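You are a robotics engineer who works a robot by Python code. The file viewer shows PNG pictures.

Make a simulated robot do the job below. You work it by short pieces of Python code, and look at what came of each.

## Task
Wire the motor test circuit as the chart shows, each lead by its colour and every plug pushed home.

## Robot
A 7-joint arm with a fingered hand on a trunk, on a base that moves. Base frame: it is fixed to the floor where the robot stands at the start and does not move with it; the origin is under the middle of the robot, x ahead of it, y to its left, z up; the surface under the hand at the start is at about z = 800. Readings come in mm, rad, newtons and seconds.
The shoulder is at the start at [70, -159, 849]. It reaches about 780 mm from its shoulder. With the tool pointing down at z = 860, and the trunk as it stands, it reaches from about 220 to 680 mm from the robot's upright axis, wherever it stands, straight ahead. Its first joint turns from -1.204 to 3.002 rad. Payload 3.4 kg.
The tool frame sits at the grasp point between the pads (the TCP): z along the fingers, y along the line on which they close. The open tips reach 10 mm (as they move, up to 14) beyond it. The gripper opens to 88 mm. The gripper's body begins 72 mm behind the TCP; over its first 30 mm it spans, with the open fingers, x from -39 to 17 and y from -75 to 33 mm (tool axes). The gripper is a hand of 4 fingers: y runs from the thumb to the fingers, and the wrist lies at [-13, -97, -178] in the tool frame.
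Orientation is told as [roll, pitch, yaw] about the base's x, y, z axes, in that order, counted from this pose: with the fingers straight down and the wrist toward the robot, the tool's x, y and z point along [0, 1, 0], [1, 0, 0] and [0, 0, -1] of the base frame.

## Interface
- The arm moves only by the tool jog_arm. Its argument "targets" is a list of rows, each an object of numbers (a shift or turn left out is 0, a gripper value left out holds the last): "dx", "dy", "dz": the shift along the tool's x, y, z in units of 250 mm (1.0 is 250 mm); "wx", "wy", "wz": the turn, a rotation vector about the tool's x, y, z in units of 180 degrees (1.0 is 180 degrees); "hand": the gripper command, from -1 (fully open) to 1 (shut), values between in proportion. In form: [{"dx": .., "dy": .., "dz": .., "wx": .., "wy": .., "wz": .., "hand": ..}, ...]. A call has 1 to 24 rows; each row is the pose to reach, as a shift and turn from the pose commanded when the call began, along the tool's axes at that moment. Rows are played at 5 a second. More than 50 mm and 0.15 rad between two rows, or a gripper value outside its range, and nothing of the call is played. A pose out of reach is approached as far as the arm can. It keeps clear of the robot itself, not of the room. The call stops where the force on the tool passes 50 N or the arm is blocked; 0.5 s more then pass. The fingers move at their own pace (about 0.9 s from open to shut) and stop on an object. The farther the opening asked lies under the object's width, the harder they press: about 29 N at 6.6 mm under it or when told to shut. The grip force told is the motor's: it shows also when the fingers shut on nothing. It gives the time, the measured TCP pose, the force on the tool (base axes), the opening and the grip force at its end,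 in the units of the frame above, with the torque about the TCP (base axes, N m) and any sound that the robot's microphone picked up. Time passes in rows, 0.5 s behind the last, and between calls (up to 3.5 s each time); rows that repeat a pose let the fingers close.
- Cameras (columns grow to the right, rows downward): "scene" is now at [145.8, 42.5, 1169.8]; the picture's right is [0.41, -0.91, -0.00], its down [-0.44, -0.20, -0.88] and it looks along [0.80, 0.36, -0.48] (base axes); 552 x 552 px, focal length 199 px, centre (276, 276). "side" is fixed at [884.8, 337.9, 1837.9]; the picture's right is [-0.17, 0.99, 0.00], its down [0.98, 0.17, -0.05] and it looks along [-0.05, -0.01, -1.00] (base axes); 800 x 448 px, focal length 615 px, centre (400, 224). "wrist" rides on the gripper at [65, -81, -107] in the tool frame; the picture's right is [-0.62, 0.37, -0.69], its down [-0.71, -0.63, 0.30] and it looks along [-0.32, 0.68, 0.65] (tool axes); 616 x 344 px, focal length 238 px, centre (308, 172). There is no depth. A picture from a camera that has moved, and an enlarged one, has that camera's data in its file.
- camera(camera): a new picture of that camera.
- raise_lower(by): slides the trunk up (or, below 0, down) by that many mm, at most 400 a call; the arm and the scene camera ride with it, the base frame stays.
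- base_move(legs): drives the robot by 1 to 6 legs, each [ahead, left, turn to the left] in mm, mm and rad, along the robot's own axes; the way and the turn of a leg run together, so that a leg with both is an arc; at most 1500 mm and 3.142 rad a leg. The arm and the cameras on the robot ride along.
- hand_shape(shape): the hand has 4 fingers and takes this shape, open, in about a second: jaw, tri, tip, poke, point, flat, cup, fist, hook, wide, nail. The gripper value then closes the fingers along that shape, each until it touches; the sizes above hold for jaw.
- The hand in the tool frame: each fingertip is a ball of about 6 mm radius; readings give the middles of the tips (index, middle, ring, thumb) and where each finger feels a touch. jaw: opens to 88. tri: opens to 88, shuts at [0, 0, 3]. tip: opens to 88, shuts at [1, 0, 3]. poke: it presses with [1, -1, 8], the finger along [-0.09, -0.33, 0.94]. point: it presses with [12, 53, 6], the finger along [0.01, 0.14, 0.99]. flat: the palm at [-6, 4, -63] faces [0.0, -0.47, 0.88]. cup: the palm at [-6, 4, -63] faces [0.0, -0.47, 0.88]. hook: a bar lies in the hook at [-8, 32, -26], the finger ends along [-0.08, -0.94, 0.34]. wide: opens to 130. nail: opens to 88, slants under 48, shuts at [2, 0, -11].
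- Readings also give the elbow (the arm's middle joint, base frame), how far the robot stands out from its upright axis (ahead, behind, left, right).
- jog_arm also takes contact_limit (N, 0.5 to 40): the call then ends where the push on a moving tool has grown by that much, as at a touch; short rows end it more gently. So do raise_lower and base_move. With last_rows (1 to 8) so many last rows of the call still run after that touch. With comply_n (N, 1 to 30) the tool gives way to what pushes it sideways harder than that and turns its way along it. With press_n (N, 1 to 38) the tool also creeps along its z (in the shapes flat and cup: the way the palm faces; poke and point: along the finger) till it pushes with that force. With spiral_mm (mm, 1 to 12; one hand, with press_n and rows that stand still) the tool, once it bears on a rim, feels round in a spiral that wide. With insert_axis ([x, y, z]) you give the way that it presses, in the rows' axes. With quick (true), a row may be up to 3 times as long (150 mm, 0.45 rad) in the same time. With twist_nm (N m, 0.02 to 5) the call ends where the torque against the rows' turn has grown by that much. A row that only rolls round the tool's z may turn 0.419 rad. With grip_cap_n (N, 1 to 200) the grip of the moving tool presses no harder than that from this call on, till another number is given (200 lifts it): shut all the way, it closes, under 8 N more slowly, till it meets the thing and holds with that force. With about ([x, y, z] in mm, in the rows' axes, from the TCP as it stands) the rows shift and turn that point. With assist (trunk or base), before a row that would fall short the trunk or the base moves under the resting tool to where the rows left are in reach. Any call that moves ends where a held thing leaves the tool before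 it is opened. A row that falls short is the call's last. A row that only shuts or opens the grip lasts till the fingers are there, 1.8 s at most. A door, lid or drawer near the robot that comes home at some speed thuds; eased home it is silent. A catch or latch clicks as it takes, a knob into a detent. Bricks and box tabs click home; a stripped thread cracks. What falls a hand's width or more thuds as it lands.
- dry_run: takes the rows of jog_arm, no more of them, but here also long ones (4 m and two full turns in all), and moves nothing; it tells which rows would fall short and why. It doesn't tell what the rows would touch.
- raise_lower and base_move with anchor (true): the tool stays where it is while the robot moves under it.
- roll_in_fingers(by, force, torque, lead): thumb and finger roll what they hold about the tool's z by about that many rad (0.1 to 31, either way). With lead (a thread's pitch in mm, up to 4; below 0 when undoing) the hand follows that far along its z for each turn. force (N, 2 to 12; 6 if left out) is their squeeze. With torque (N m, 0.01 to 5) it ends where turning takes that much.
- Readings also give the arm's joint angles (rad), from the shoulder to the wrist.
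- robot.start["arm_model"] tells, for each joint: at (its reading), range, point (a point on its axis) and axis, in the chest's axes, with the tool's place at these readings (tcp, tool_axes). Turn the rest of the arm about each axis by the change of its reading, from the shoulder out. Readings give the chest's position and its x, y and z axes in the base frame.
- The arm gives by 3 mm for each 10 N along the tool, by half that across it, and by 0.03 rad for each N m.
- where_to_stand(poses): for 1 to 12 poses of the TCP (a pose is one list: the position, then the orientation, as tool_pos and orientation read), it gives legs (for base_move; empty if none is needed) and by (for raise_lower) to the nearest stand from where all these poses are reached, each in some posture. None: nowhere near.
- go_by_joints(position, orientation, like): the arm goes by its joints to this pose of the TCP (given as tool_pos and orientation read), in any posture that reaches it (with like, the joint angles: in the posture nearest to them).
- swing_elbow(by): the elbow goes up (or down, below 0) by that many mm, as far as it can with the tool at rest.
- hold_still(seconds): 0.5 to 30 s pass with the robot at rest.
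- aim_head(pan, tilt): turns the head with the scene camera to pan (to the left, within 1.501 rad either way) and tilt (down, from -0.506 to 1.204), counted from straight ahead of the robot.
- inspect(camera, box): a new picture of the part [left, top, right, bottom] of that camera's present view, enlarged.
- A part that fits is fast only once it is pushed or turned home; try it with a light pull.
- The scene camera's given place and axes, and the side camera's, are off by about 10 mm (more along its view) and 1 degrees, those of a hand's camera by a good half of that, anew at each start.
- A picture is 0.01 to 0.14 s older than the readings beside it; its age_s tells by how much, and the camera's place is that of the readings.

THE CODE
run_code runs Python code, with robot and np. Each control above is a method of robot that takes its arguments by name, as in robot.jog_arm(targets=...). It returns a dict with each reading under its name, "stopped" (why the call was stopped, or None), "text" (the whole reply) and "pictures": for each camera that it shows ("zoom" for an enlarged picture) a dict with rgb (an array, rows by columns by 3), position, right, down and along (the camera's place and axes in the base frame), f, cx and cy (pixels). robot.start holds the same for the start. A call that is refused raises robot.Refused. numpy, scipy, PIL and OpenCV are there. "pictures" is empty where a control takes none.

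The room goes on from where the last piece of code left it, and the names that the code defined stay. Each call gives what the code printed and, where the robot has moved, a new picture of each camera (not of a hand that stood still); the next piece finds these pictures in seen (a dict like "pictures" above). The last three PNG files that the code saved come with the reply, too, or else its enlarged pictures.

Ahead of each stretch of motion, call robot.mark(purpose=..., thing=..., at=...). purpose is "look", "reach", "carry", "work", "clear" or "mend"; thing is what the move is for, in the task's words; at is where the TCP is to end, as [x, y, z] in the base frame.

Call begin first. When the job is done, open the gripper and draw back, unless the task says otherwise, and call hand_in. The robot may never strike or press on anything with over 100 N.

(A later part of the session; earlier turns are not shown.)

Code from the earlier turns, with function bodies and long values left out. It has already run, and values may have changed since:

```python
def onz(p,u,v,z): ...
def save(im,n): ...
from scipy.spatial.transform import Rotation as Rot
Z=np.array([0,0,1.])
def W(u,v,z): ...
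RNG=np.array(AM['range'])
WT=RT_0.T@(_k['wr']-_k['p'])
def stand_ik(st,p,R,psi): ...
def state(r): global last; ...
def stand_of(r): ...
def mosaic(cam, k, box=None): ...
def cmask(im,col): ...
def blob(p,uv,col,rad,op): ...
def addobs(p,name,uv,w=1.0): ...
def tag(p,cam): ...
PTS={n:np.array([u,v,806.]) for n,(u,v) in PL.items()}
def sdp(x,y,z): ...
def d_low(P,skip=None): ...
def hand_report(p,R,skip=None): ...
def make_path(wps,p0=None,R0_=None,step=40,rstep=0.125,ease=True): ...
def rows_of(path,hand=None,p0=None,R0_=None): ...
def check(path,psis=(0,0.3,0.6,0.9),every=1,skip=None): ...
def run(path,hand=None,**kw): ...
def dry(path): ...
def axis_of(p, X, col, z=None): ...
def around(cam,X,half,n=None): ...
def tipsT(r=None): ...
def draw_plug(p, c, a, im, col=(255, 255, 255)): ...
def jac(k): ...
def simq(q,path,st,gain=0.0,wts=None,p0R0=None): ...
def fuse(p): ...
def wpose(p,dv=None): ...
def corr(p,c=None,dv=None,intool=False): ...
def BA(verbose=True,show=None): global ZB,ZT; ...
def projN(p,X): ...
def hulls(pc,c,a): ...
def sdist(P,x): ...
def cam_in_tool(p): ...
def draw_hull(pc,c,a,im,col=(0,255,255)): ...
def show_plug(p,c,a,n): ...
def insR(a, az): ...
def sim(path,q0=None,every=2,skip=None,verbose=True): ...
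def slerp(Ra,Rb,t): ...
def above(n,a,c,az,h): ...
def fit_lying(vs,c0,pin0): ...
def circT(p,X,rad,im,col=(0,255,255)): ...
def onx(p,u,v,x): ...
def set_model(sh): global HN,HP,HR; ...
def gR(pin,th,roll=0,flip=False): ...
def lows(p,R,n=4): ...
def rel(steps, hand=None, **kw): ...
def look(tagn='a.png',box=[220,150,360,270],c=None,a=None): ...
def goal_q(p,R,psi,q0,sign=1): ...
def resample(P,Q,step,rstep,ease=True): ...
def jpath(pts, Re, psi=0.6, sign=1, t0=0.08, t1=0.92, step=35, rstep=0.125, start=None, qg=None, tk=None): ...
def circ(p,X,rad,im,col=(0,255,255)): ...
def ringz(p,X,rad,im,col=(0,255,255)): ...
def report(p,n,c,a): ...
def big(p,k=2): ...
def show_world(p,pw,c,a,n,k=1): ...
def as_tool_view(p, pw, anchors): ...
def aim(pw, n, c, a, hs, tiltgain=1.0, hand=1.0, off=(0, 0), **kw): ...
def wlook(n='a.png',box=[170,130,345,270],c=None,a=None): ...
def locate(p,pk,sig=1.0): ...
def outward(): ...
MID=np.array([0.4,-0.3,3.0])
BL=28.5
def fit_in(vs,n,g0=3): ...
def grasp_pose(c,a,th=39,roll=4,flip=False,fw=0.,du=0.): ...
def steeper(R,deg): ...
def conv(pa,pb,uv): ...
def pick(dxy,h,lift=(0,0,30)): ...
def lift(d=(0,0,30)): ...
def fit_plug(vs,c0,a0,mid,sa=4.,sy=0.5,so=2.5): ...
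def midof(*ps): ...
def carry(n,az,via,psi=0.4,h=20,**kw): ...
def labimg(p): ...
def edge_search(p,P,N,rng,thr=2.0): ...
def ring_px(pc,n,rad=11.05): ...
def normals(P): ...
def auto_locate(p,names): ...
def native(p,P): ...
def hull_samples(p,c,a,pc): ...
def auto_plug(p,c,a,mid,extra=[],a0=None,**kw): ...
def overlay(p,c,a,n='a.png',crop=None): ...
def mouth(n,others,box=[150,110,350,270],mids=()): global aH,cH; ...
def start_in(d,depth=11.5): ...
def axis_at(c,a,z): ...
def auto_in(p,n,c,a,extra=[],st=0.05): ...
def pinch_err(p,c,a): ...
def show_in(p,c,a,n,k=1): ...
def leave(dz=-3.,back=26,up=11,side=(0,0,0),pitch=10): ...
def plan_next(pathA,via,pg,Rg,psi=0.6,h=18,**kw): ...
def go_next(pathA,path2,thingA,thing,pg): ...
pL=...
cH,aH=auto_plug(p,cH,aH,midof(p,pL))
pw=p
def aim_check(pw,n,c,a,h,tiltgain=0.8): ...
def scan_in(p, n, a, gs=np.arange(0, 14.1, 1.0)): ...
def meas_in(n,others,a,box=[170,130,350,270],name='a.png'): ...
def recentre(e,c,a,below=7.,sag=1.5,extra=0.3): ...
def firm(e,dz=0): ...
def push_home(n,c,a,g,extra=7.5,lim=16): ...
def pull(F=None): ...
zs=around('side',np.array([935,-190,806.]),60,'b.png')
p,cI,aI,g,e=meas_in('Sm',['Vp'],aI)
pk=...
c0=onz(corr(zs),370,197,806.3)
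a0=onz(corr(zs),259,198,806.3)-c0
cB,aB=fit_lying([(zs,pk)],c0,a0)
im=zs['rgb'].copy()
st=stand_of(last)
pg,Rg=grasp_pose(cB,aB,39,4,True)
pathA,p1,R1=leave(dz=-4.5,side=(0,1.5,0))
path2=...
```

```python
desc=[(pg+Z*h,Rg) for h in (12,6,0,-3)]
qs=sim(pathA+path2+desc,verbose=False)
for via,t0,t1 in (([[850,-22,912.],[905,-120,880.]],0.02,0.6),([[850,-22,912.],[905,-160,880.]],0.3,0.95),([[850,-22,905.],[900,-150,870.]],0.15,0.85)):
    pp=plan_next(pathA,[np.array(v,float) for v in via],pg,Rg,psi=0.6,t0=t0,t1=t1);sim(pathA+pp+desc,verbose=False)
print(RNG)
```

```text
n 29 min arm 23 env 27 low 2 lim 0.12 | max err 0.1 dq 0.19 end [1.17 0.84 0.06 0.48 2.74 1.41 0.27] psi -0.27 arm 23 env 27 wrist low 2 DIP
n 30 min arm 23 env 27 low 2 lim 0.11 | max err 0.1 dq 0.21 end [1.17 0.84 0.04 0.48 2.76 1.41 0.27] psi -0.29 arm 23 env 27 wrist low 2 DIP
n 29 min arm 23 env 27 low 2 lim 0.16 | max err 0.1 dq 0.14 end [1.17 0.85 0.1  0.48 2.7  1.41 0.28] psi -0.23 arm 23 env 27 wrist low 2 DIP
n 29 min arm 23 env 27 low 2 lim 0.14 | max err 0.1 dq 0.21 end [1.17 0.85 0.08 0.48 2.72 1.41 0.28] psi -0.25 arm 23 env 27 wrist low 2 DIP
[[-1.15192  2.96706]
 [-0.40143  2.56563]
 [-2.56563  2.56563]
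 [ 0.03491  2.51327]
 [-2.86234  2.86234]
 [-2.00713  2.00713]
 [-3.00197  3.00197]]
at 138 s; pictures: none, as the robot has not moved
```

```python
path2=plan_next(pathA,[np.array([850,-22,912.]),np.array([905,-158,880.])],pg,Rg,psi=0.6,t0=0.25,t1=0.92);sim(pathA+path2,verbose=False)
r=go_next(pathA,path2,'blue plug in motor sense minus','blue lead, right plug',pg)
def hover_look(box=[200,140,370,280]):
    p=wlook('a.png',box=box);im=p['rgb'].copy();draw_hull(corr(p),cB,aB,im);save(im,'a.png')
    pt,Rt=wpose(p);m=pt+Rt@MID;print('pinch - plug',(m-cB).round(1),'tips',(tipsT()[[0,3]].mean(0)-cB).round(1));return p
p=hover_look()
```

```text
n 25 min arm 23 env 27 low 10 lim 0.23 | max err 0.1 dq 0.17 end [1.36 0.88 0.01 0.67 2.63 1.37 0.32] psi -0.17 arm 23 env 27 wrist low 20 PIP
t 140.0 stopped None | p [808.6 -14.7 880.6] F [ 0.8  0.6 -0.4] open 17.1 grip 0.1 | q [ 2.03  0.9   0.    1.6   2.18  1.46 -1.06] psi 0.40 armclr 107 chest z 1214
every row is in reach
fingertips at the last pose, as now bent (base frame): [[932.0, 54.0, 823.0], [943.0, 90.0, 854.0], [943.0, 105.0, 850.0], [963.0, 60.0, 826.0]]
t 144.5 stopped None | p [ 928.2 -198.1  827.1] F [ 0.7 -0.5  0.1] open 17.0 grip 0.0 | q [1.33 0.91 0.1  0.63 2.56 1.39 0.33] psi -0.10 armclr 22 chest z 1216
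pinch - plug [ 1.  -2.3 18.3] tips [ 0.1 -3.1 18.1]
at 144 s; pictures: scene, wrist, side, a.png
```

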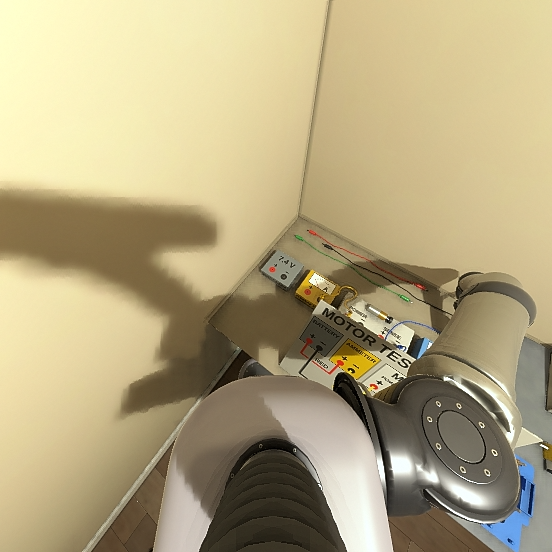

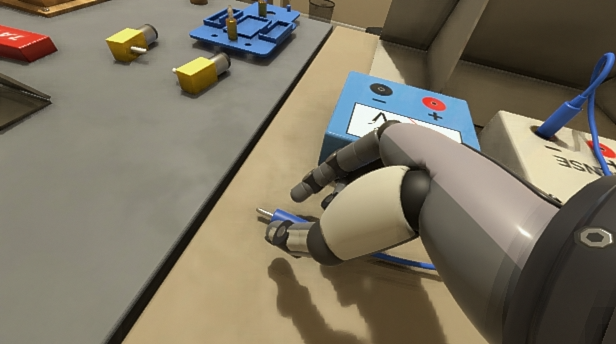

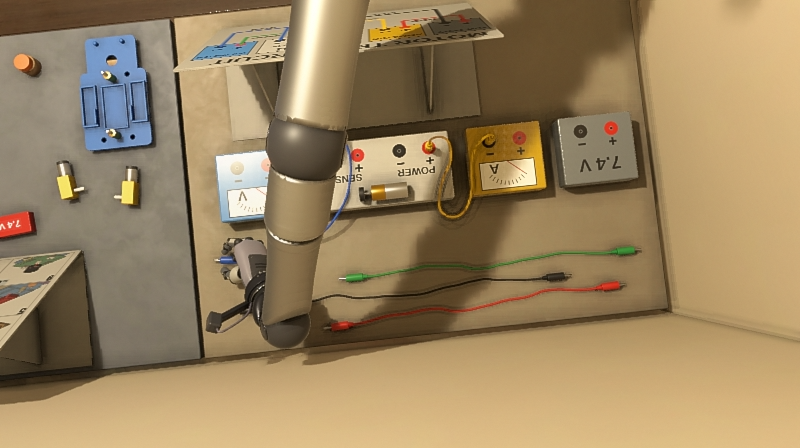

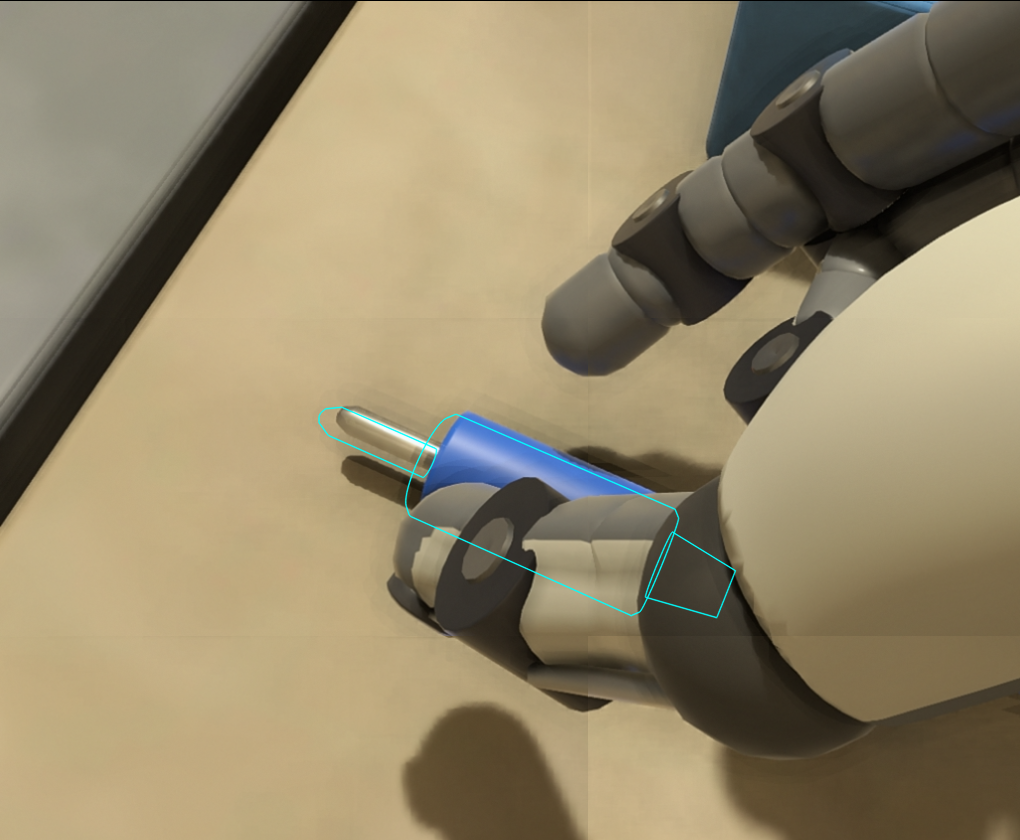

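```python
pk=dict(b=[(466,412),(445,437),(432,465),(424,490),(550,447),(620,478)],p=[(336,418),(352,406),(400,428),(390,455)])
c_,a_=fit_lying([(p,pk)],cB,aB);pt,Rt=wpose(p);m=pt+Rt@MID;dd=c_-m;print(dd)
robot.mark(purpose='reach',thing='blue lead, right plug',at=list(W(*pg)))
ok=pick((dd[0]+0.2,dd[1]),-dd[2]-0.5);print(ok)
def after_pick(n,az,thing,d):
    global cH,aH,pL
    cH,aH=np.array([-1,0,6.]),np.array([0.785,0,0.62])/np.hypot(.785,.62)
    pe,Re=above(n,aH,cH,az,0)
    robot.mark(purpose='carry',thing=thing,at=list(W(*pe)))
    r=lift(d)
    pL=look(c=cH,a=aH);cH,aH=auto_plug(pL,cH,aH,midof(pL));show_plug(pL,cH,aH,'a.png')
if ok: after_pick('Vm',30,'blue lead, right plug to voltmeter minus',(-3,3,30))
```

```text
lying [ 927.3 -195.5  806.4] [-0.098 -0.995  0.   ] rms 0.83 [ 0.   0.  -0.1]
[ -1.78134766   3.87378478 -18.26698112]
t 146.8 stopped stopped in row 9: the force on the tool changed by as much as was asked; the commanded pose now lies on the row's line, as far along as the tool got | p [ 925.4 -191.9  811.3] F [-0.5 -0.2  2.8] open 16.9 grip 0.1 | q [1.26 0.91 0.2  0.6  2.51 1.4  0.35] psi -0.05 armclr 25 chest z 1214
    touch : [[-3.7, 16.0, 9.4], None, None, None]
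    stopped in row 9 : the force on the tool changed by as much as was asked; the commanded pose now lies on the row's line, as far along as the tool got
   tips [0.5, 14.6, 4.4] [-0.2, -16.2, 3.1] [[910.8, -193.7, 807.1], [941.5, -195.3, 810.0]]
t 148.8 stopped None | p [ 925.4 -191.4  810.9] F [-1.2 -0.5  6.4] open 3.2 grip 4.9 | q [1.25 0.91 0.21 0.58 2.52 1.4  0.35] psi -0.06 armclr 26 chest z 1214
    mean force : [-1.29, -0.03, 6.16]
    touch : [[-2.3, 8.9, 7.4], None, None, [-0.7, -4.7, 4.3]]
   tips [0.4, 10.1, 4.0] [0.3, -9.5, 3.5] [[915.3, -193.3, 807.4], [934.7, -194.8, 809.1]]
True
t 150.6 stopped None | p [ 925.2 -189.2  837.5] F [ 0.4 -0.2 -0.2] open 3.2 grip 2.7 | q [1.49 1.   0.18 0.8  2.33 1.39 0.44] psi 0.13 armclr 27 chest z 1216
    touch : [[0.1, 6.8, 4.6], None, None, [-1.0, -3.4, 4.1]]
   tips [0.2, 10.9, 3.2] [0.3, -9.5, 3.5] [[914.3, -190.3, 834.3], [934.5, -192.5, 835.7]]
c [-0.89  1.91  6.9 ] a [ 0.753 -0.006  0.658] tip [20.38  1.75 25.5 ] sd [0.35 0.6  0.83] [1.  0.7] rms 0.84 change 2.9 deg out,y,along [3.4 1.2 1.5]
at 151 s; pictures: scene, wrist, side, a.png
```

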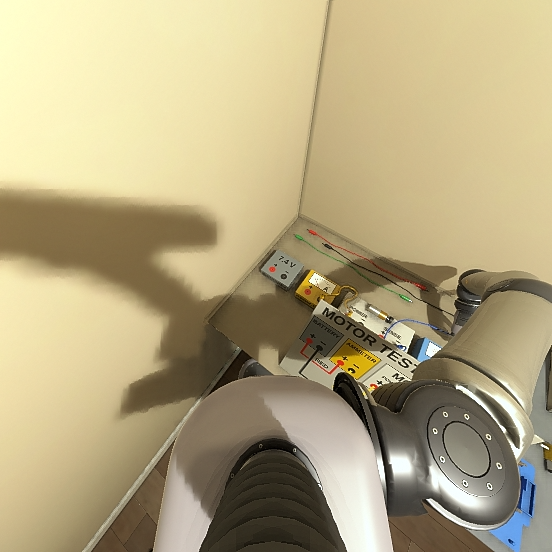

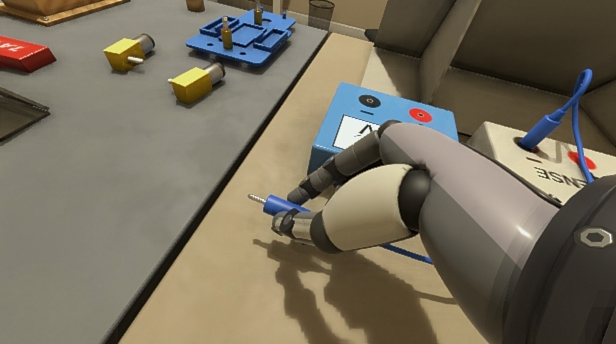

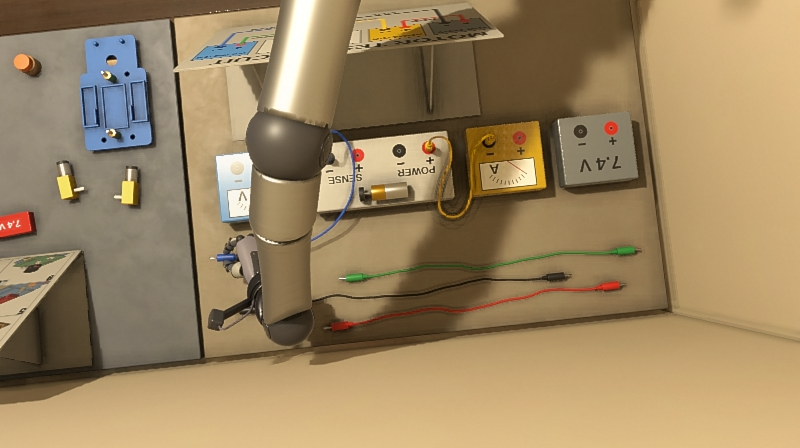

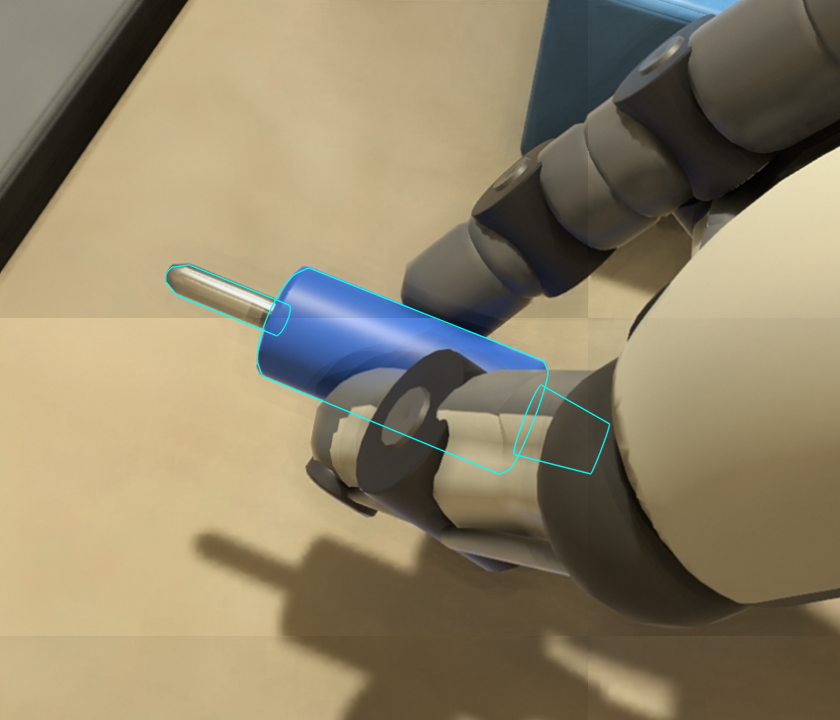

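```python
aH0=aH.copy()
def pre_turn(a,deg): return Rot.from_rotvec(np.array([0,1,0.])*np.radians(deg)).apply(a)
aP=pre_turn(aH,5);print(aP)
for az in (20,30,40):
  for psi in (0.3,):
    pe,Re=above('Vm',aP,cH,az,20)
    path=jpath([np.array([905,-183,885.]),np.array([850,-170,915.]),pe+np.array([16,0,17]),pe],Re,rstep=0.12,psi=psi,t0=0.03)
    print(az,psi,end=' ')
    sim(path,verbose=az==30)
```

```text
[ 0.80730001 -0.00569217  0.5901138 ]
20 0.3 n 20 min arm 28 env 32 low 26 lim 0.29 | max err 0.1 dq 0.13 end [ 2.38  1.36 -0.27  1.37  1.88  1.69 -1.33] psi 0.58 arm 105 env 109 wrist low 47 DIP
30 0.3 0 [ 923. -188.  849.] [1.56 1.01 0.15 0.86 2.3  1.4  0.44] psi 0.16 arm 28 env 32 wrist low 26 DIP lim 0.57 err 0.0 dq 0.00
2 [ 914. -185.  872.] [1.79 1.07 0.06 1.03 2.17 1.44 0.28] psi 0.27 arm 36 env 40 wrist low 37 DIP lim 0.57 err 0.1 dq 0.10
4 [ 905. -183.  885.] [ 1.93  1.11 -0.    1.12  2.09  1.48  0.09] psi 0.34 arm 43 env 47 wrist low 49 DIP lim 0.52 err 0.1 dq 0.10
6 [ 894. -180.  895.] [ 2.05  1.14 -0.06  1.19  2.03  1.53 -0.11] psi 0.40 arm 50 env 53 cam low 60 DIP lim 0.48 err 0.1 dq 0.10
8 [ 882. -177.  904.] [ 2.17  1.16 -0.13  1.25  1.97  1.57 -0.31] psi 0.44 arm 57 env 55 cam low 69 thIP lim 0.44 err 0.1 dq 0.10
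10 [ 868. -174.  911.] [ 2.27  1.18 -0.2   1.31  1.94  1.6  -0.51] psi 0.47 arm 65 env 61 cam low 69 thIP lim 0.41 err 0.1 dq 0.10
12 [ 854. -171.  915.] [ 2.33  1.19 -0.26  1.35  1.91  1.62 -0.72] psi 0.49 arm 72 env 71 cam low 70 thIP lim 0.38 err 0.1 dq 0.11
14 [ 840. -167.  915.] [ 2.37  1.21 -0.28  1.38  1.89  1.63 -0.93] psi 0.50 arm 80 env 84 camcable low 70 thIP lim 0.37 err 0.1 dq 0.10
16 [ 822. -162.  913.] [ 2.4   1.22 -0.31  1.43  1.86  1.64 -1.13] psi 0.51 arm 90 env 94 wrist low 69 thIP lim 0.37 err 0.1 dq 0.10
18 [ 802. -159.  909.] [ 2.42  1.24 -0.35  1.47  1.84  1.63 -1.32] psi 0.51 arm 104 env 108 wrist low 64 DIP lim 0.38 err 0.1 dq 0.10
20 [ 787. -159.  892.] [ 2.38  1.28 -0.32  1.49  1.81  1.6  -1.34] psi 0.52 arm 117 env 104 thIP low 47 DIP lim 0.40 err 0.0 dq 0.03
n 21 min arm 28 env 32 low 26 lim 0.37 | max err 0.1 dq 0.13 end [ 2.38  1.28 -0.32  1.49  1.81  1.6  -1.34] psi 0.52 arm 117 env 104 thIP low 47 DIP
40 0.3 n 22 min arm 28 env 32 low 26 lim 0.44 | max err 0.1 dq 0.12 end [ 2.37  1.21 -0.35  1.61  1.73  1.52 -1.33] psi 0.46 arm 134 env 99 thIP low 47 DIP
at 151 s; pictures: none, as the robot has not moved
```

```python
def carry2(n,az,via,pre=5,psi=0.4,h=20,**kw):
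    aP=pre_turn(aH,pre);pe,Re=above(n,aP,cH,az,h)
    path=jpath(via(pe)+[pe],Re,rstep=0.12,psi=psi,**kw);sim(path,verbose=False)
    t=robot.dry_run(targets=rows_of(path[:24]))['text'];print(t[:60])
    if 'every row is in reach' in t: return run(path,hand=1.0)
def over_socket(n,others,pre=5,box=[130,90,380,280]):
    global cH,aH,pw
    p=wlook(box=box);auto_locate(p,[n]+others);cH,aH=auto_plug(p,cH,pre_turn(aH,pre),midof(p,pL));d,ax=report(p,n,cH,aH);overlay(p,cH,aH);pw=p
    aim_check(pw,n,cH,aH,-9);return d,ax
r=carry2('Vm',30,lambda pe:[np.array([905,-183,885.]),np.array([850,-170,915.]),pe+np.array([16,0,17])],psi=0.3,t0=0.03)
d,ax=over_socket('Vm',['Vp'])
```

```text
n 21 min arm 28 env 32 low 26 lim 0.37 | max err 0.1 dq 0.13 end [ 2.38  1.28 -0.32  1.49  1.81  1.6  -1.34] psi 0.52 arm 117 env 104 thIP low 47 DIP
every row is in reach
fingertips at the last pose, as now be
t 155.3 stopped None | p [ 786.9 -158.5  895.2] F [ 0.3  0.6 -0.8] open 3.4 grip 3.2 | q [ 2.44  1.27 -0.39  1.51  1.82  1.6  -1.34] psi 0.51 armclr 119 chest z 1213
    touch : [[-0.5, 6.7, 5.7], None, None, [-1.5, -3.4, 4.6]]
view fix [-0.06  0.01 -0.03] [-0.38 -0.47  0.29] inliers 96 of 96
c [-0.52  1.4   6.19] a [ 0.785 -0.005  0.62 ] tip [21.65  1.25 23.69] sd [0.25 0.41 0.57] [1.  0.7] rms 0.42 change 2.1 deg out,y,along [2.7 0.7 1.2]
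pin tip - socket [-1.99  0.76 23.71] axis [-0.038  0.001 -0.999]
-9 [('DIP', np.float64(18.4)), ('thIP', np.float64(21.7)), ('PIP', np.float64(29.1)), ('thpp', np.float64(31.4))]
at 155 s; pictures: scene, wrist, side, a.png
```

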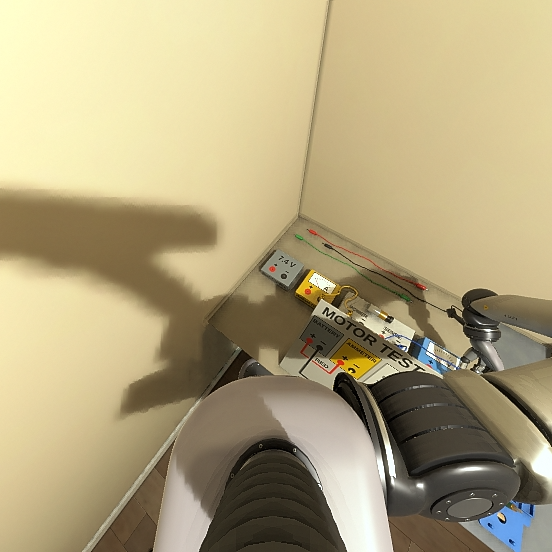

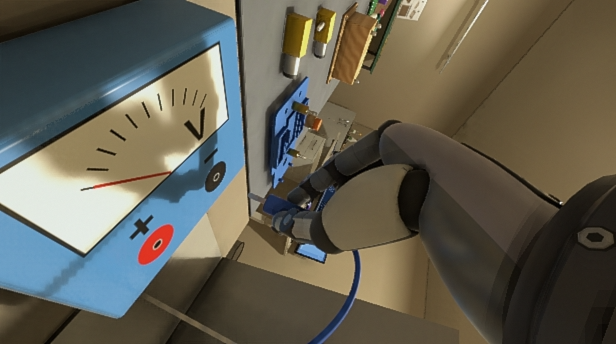

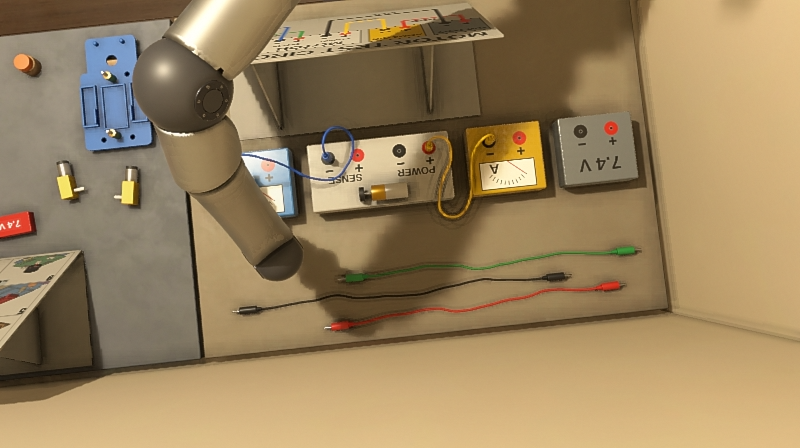

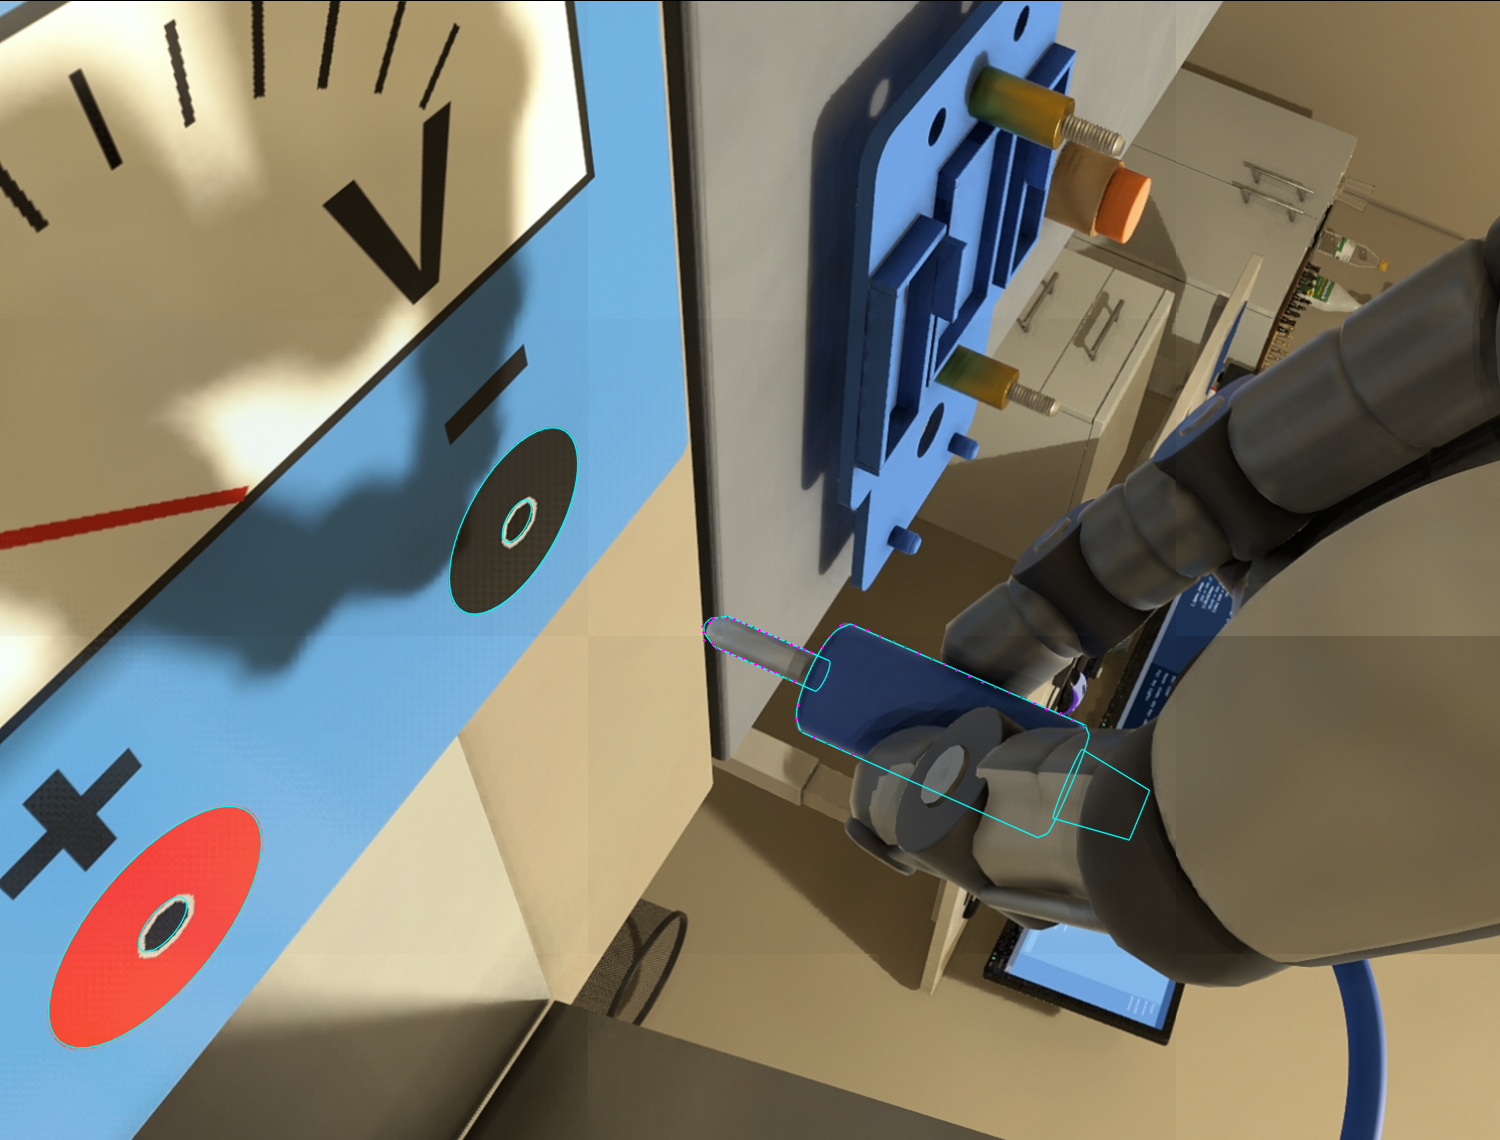

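```python
r=aim(pw,'Vm',cH,aH,[19,12,6.5,3.5,2.3],tiltgain=0.8)
p,d,ax=mouth('Vm',['Vp'],mids=(pL,pw))
```

```text
t 156.6 stopped None | p [ 786.  -159.9  874. ] F [ 0.4  0.3 -0.8] open 3.4 grip 2.8 | q [ 2.35  1.34 -0.26  1.47  1.76  1.59 -1.31] psi 0.56 armclr 118 chest z 1213
    touch : [[0.2, 6.8, 4.3], None, None, [-1.2, -4.4, 4.2]]
   tips [0.2, 10.9, 3.2] [0.3, -9.5, 3.5]
view fix [-0.04  0.01 -0.02] [ 0.39 -0.54  0.13] inliers 72 of 96
c [-0.62  1.59  6.52] a [ 0.788 -0.014  0.616] tip [21.64  1.18 23.91] sd [0.26 0.47 0.65] [0.8 0.6] rms 0.38 change 0.6 deg out,y,along [3.  0.9 1.3]
pin tip - socket [-0.62 -0.24  1.05] axis [ 0.     0.014 -1.   ]
at 157 s; pictures: scene, wrist, side, a.png
```

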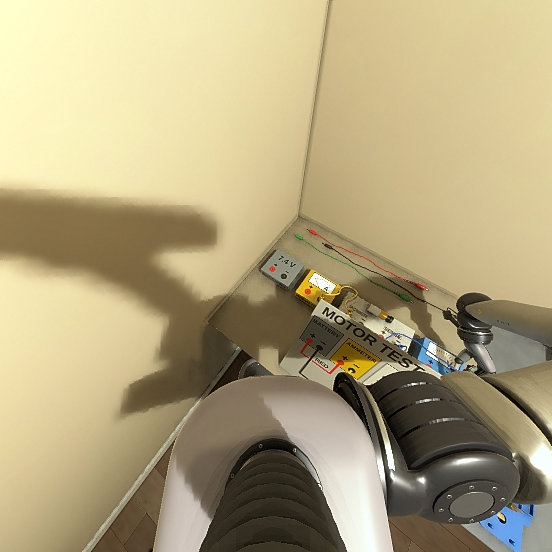

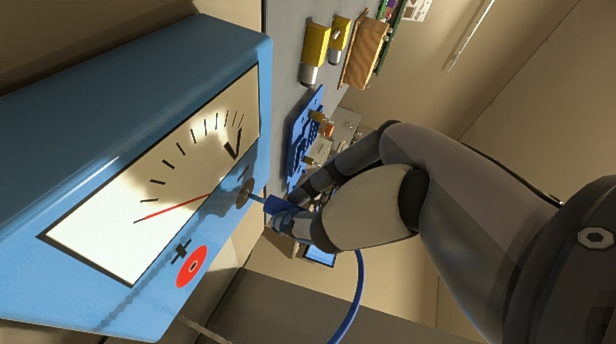

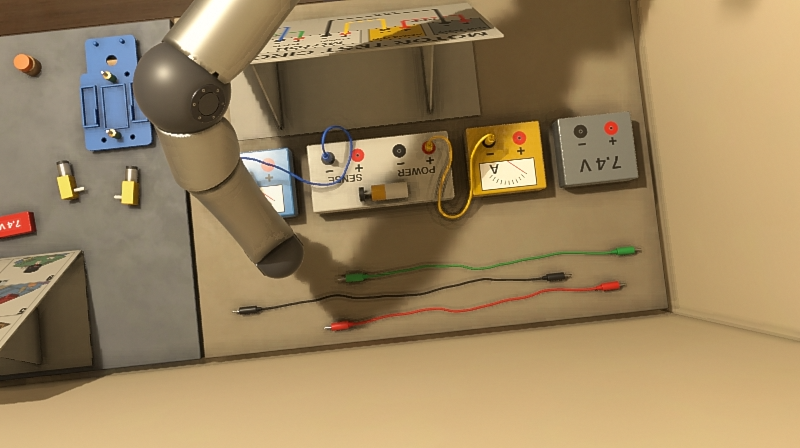

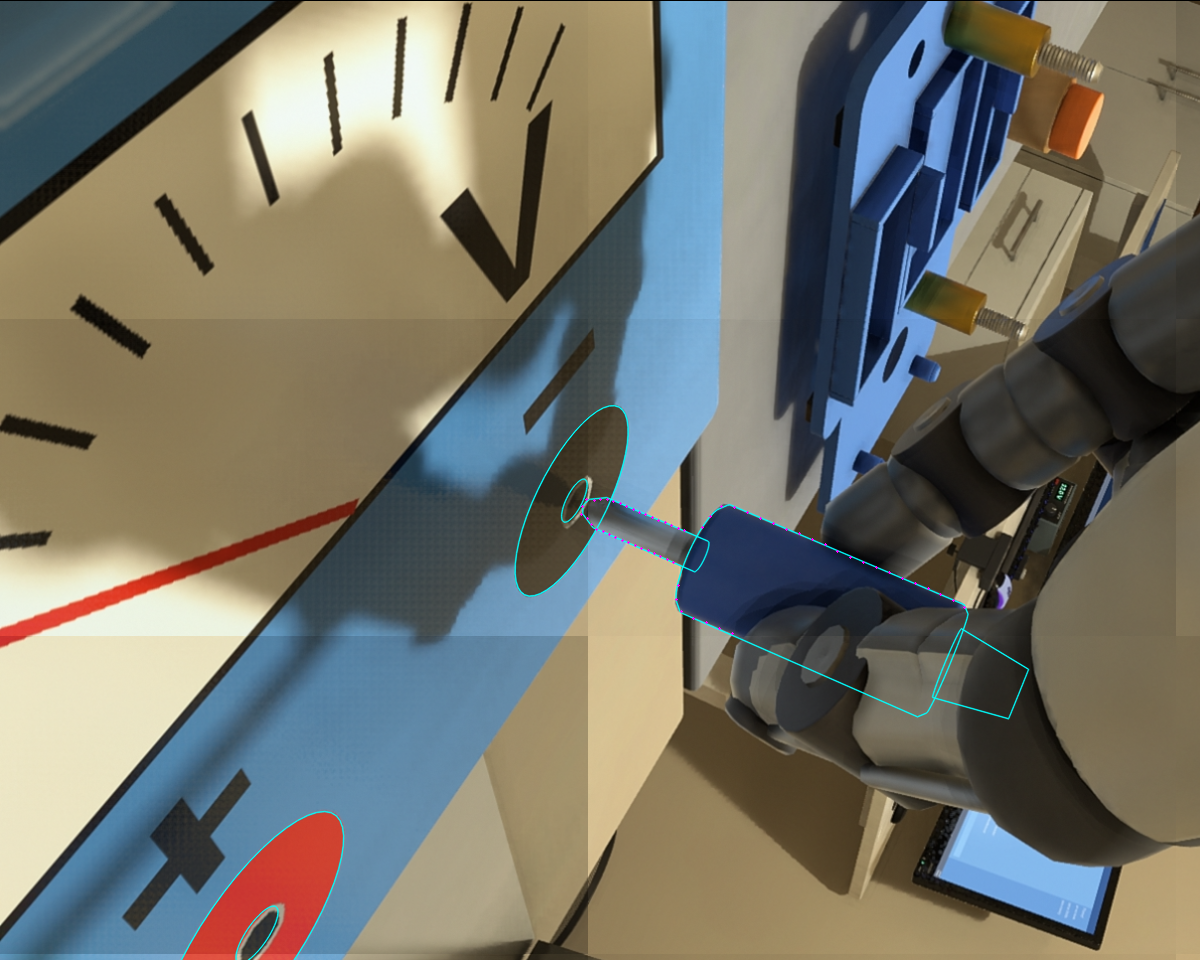

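```python
robot.mark(purpose='work',thing='blue plug into voltmeter minus',at=list(W(*(state(last)[0]-Z*15))))
r=start_in(d,11.5)
p,cI,aI,g,e=meas_in('Vm',['Vp'],np.array([0,0,-1.]))
```

```text
t 159.0 stopped stopped in row 10: the force on the tool changed by as much as was asked; the commanded pose now lies on the row's line, as far along as the tool got | p [ 788.7 -161.1  862.8] F [0.3 0.  2.2] open 4.4 grip 5.5 | q [ 2.19  1.38 -0.09  1.43  1.73  1.61 -1.31] psi 0.60 armclr 110 chest z 1213
    mean force : [-0.65, -0.74, 4.59]
    touch : [[-0.5, 7.4, 4.6], None, None, [-1.0, -5.3, 3.6]]
    stopped in row 10 : the force on the tool changed by as much as was asked; the commanded pose now lies on the row's line, as far along as the tool got
   tips [-0.3, 10.5, 4.3] [-1.1, -9.4, 2.5] [[784.0, -171.2, 860.4], [787.0, -151.5, 862.1]]
view fix [-0.03  0.01 -0.01] [-0.17 -0.27  0.01] inliers 50 of 96
[0.02 0.08 0.08 0.85 0.97 0.09 0.71 0.68 0.21 0.11 0.03 0.07 0.08 0.2
 0.47]
Vm gap 5.51 axis [ 0.015  0.063 -0.998] rms 0.57
pinch [ 786.1 -160.2  860.2] plug axis - pinch [-5.27 -1.74  0.  ] outward 5.06 y 2.28 below shoulder 14.5
at 159 s; pictures: scene, wrist, side, a.png
```

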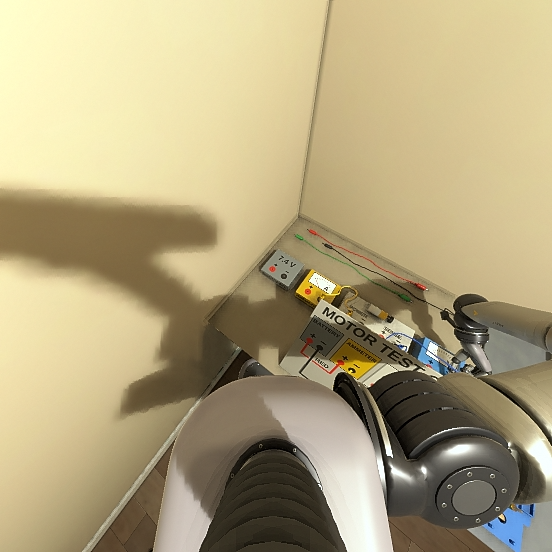

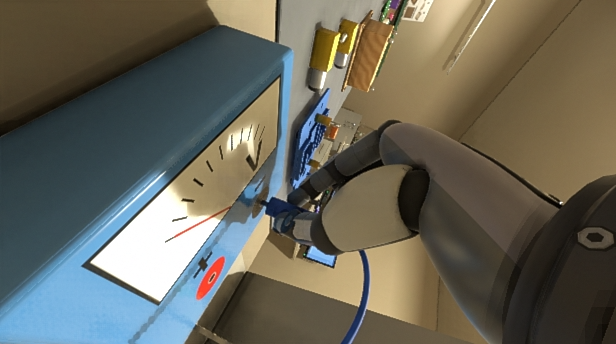

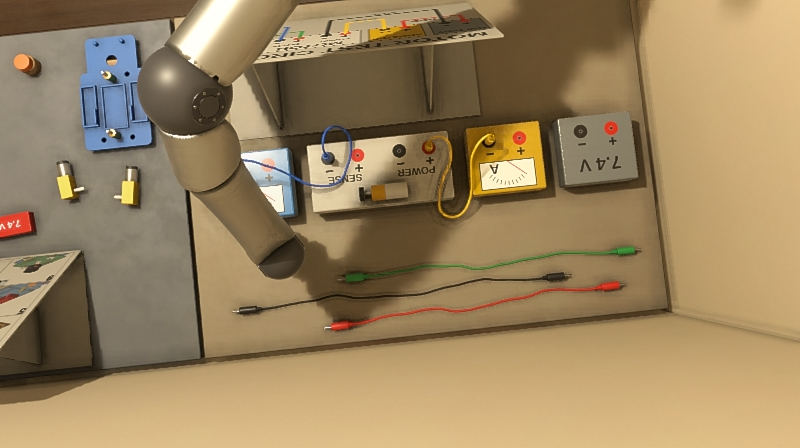

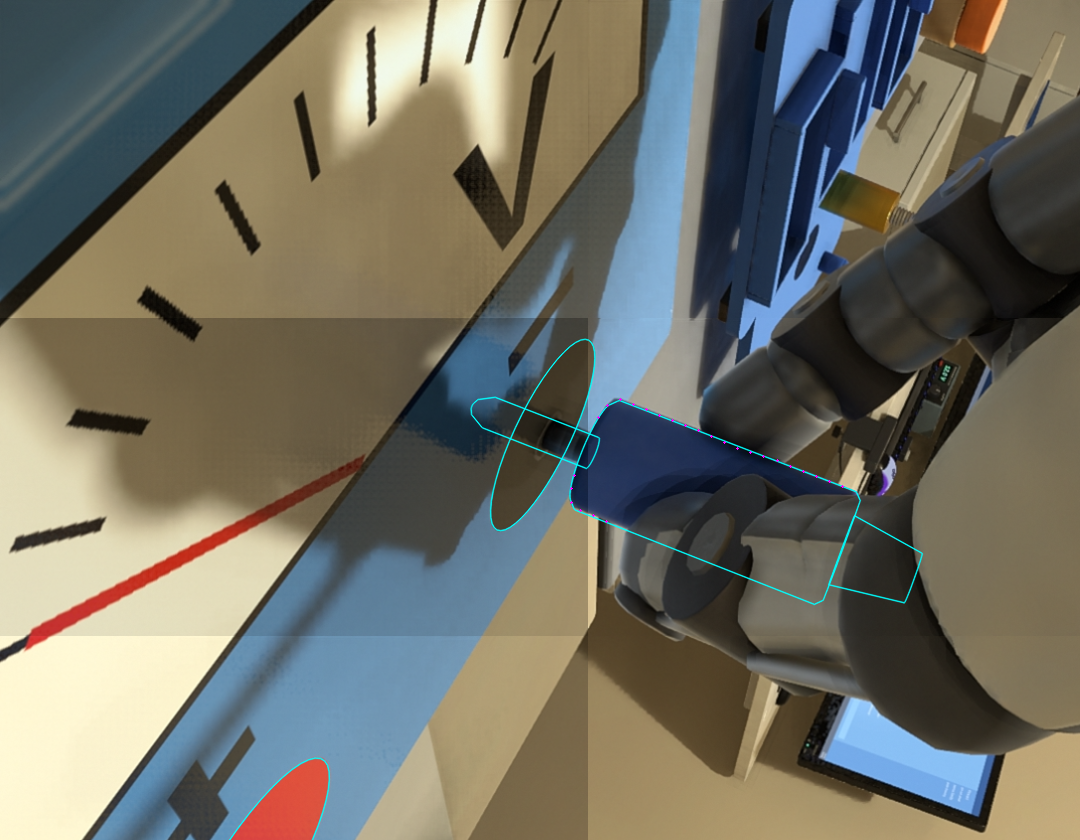

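```python
def recentre(n,c,a,below=7.,F=4.):
    pt,Rt=wpose(p);m=pt+Rt@MID;zt=(c-a*BL/2)[2]-below;tg=axis_at(c,a,zt);tg[:2]=0.5*(tg[:2]+PTS[n][:2]);sag=0.35*F
    t=tg-m-outward()*0.45*F+Z*sag;print('shift',t.round(1))
    return rel([(0,0,sag),(0,0,sag),(t[0]*0.6,t[1]*0.6,sag+(t[2]-sag)*0.5),t,t],hand=0.67)
r=recentre('Vm',cI,aI,F=4.3)
p,cI,aI,g,e=meas_in('Vm',['Vp'],aI)
```

```text
shift [-3.3 -1.6  9. ]
t 160.6 stopped None | p [ 784.5 -162.7  869.9] F [ 0.6 -0.2 -0.3] open 15.2 grip 0.0 | q [ 2.34  1.35 -0.26  1.47  1.75  1.59 -1.31] psi 0.57 armclr 115 chest z 1213
   tips [-0.1, 14.2, 3.3] [-0.1, -14.3, 2.7] [[780.4, -176.5, 867.9], [783.8, -148.2, 868.3]]
view fix [0.02 0.01 0.01] [-0.28 -0.29  0.68] inliers 67 of 96
[0.02 0.07 0.09 0.2  1.15 0.59 0.85 0.15 0.05 0.05 0.04 0.05 0.05 0.03
 0.03]
Vm gap 5.38 axis [ 0.036  0.054 -0.998] rms 0.38
pinch [ 782.2 -161.9  868.2] plug axis - pinch [-2.07 -0.38  0.  ] outward 2.02 y 0.60 below shoulder 6.3
at 161 s; pictures: scene, wrist, side, a.png
```

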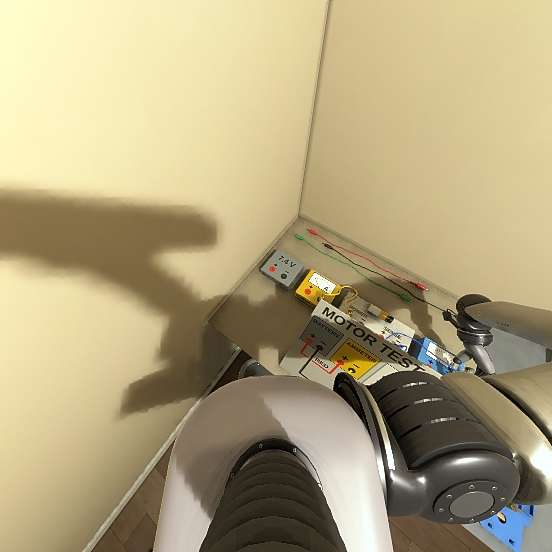

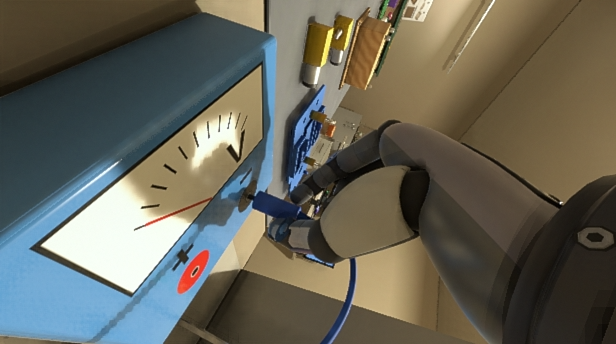

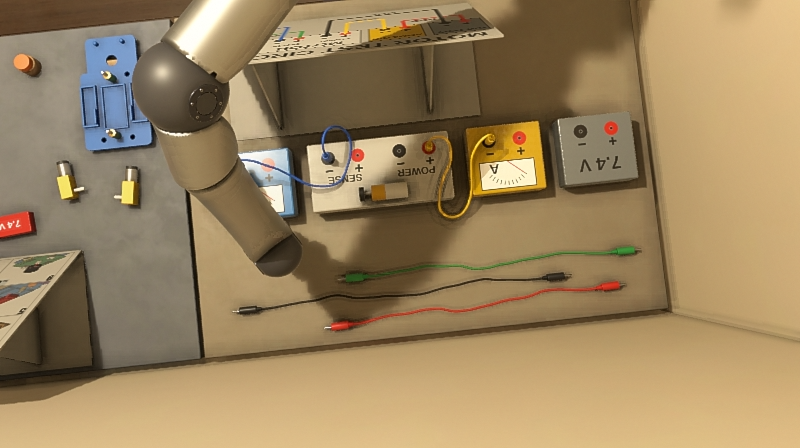

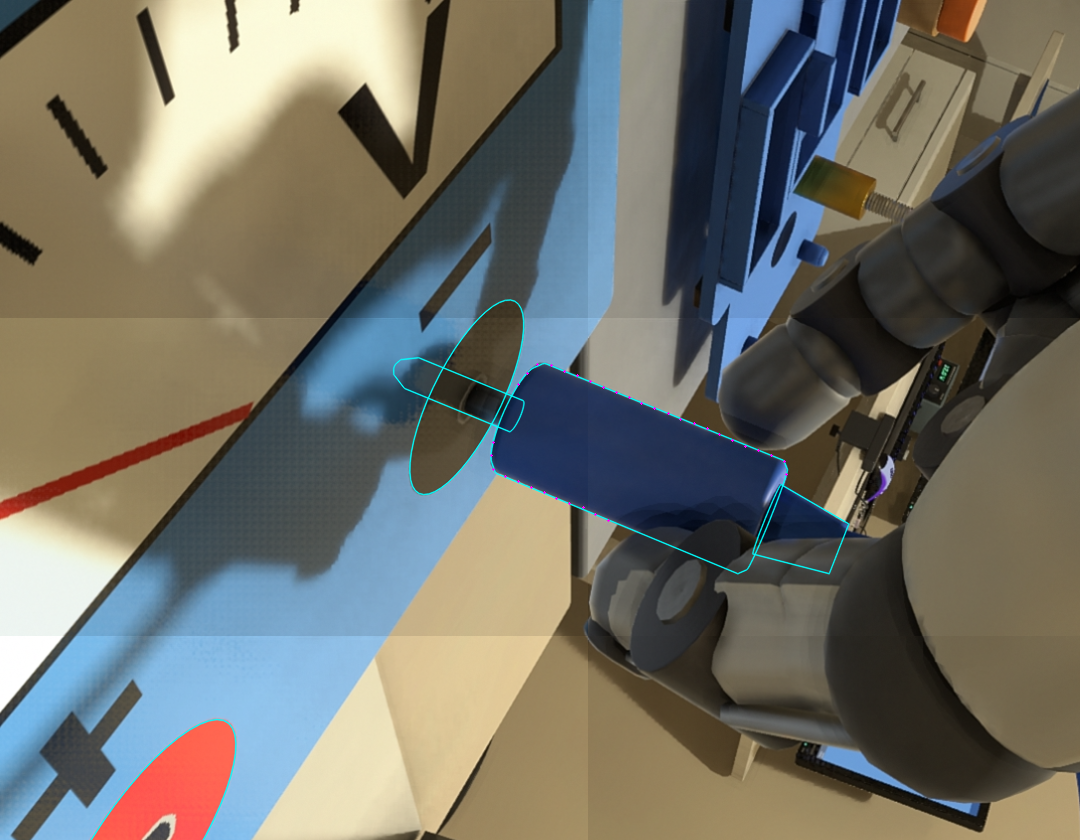

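```python
r=firm(np.array([-1.5,0.3,0]),-0.7)
p,cI,aI,g,e=meas_in('Vm',['Vp'],aI)
```

```text
t 162.7 stopped None | p [ 783.2 -161.1  870.5] F [0.9 1.1 0.7] open 4.1 grip 5.4 | q [ 2.35  1.35 -0.27  1.48  1.75  1.59 -1.3 ] psi 0.57 armclr 115 chest z 1213
    mean force : [-0.36, 0.61, -0.01]
    touch : [[1.0, 6.3, 3.0], None, None, [-0.2, -5.8, 3.1]]
   tips [1.0, 9.4, 4.7] [0.2, -11.2, 3.2] [[779.1, -170.1, 866.8], [782.0, -149.7, 868.4]]
view fix [-0.04  0.01 -0.02] [-0.3  -0.51  0.02] inliers 69 of 96
[0.05 0.04 0.11 0.21 1.25 0.48 0.76 0.16 0.05 0.07 0.04 0.03 0.04 0.05
 0.05]
Vm gap 5.46 axis [ 0.027  0.08  -0.996] rms 0.45
pinch [ 781.  -161.6  868.3] plug axis - pinch [-0.64 -1.41  0.  ] outward 0.48 y 1.47 below shoulder 6.3
at 163 s; pictures: scene, wrist, side, a.png
```

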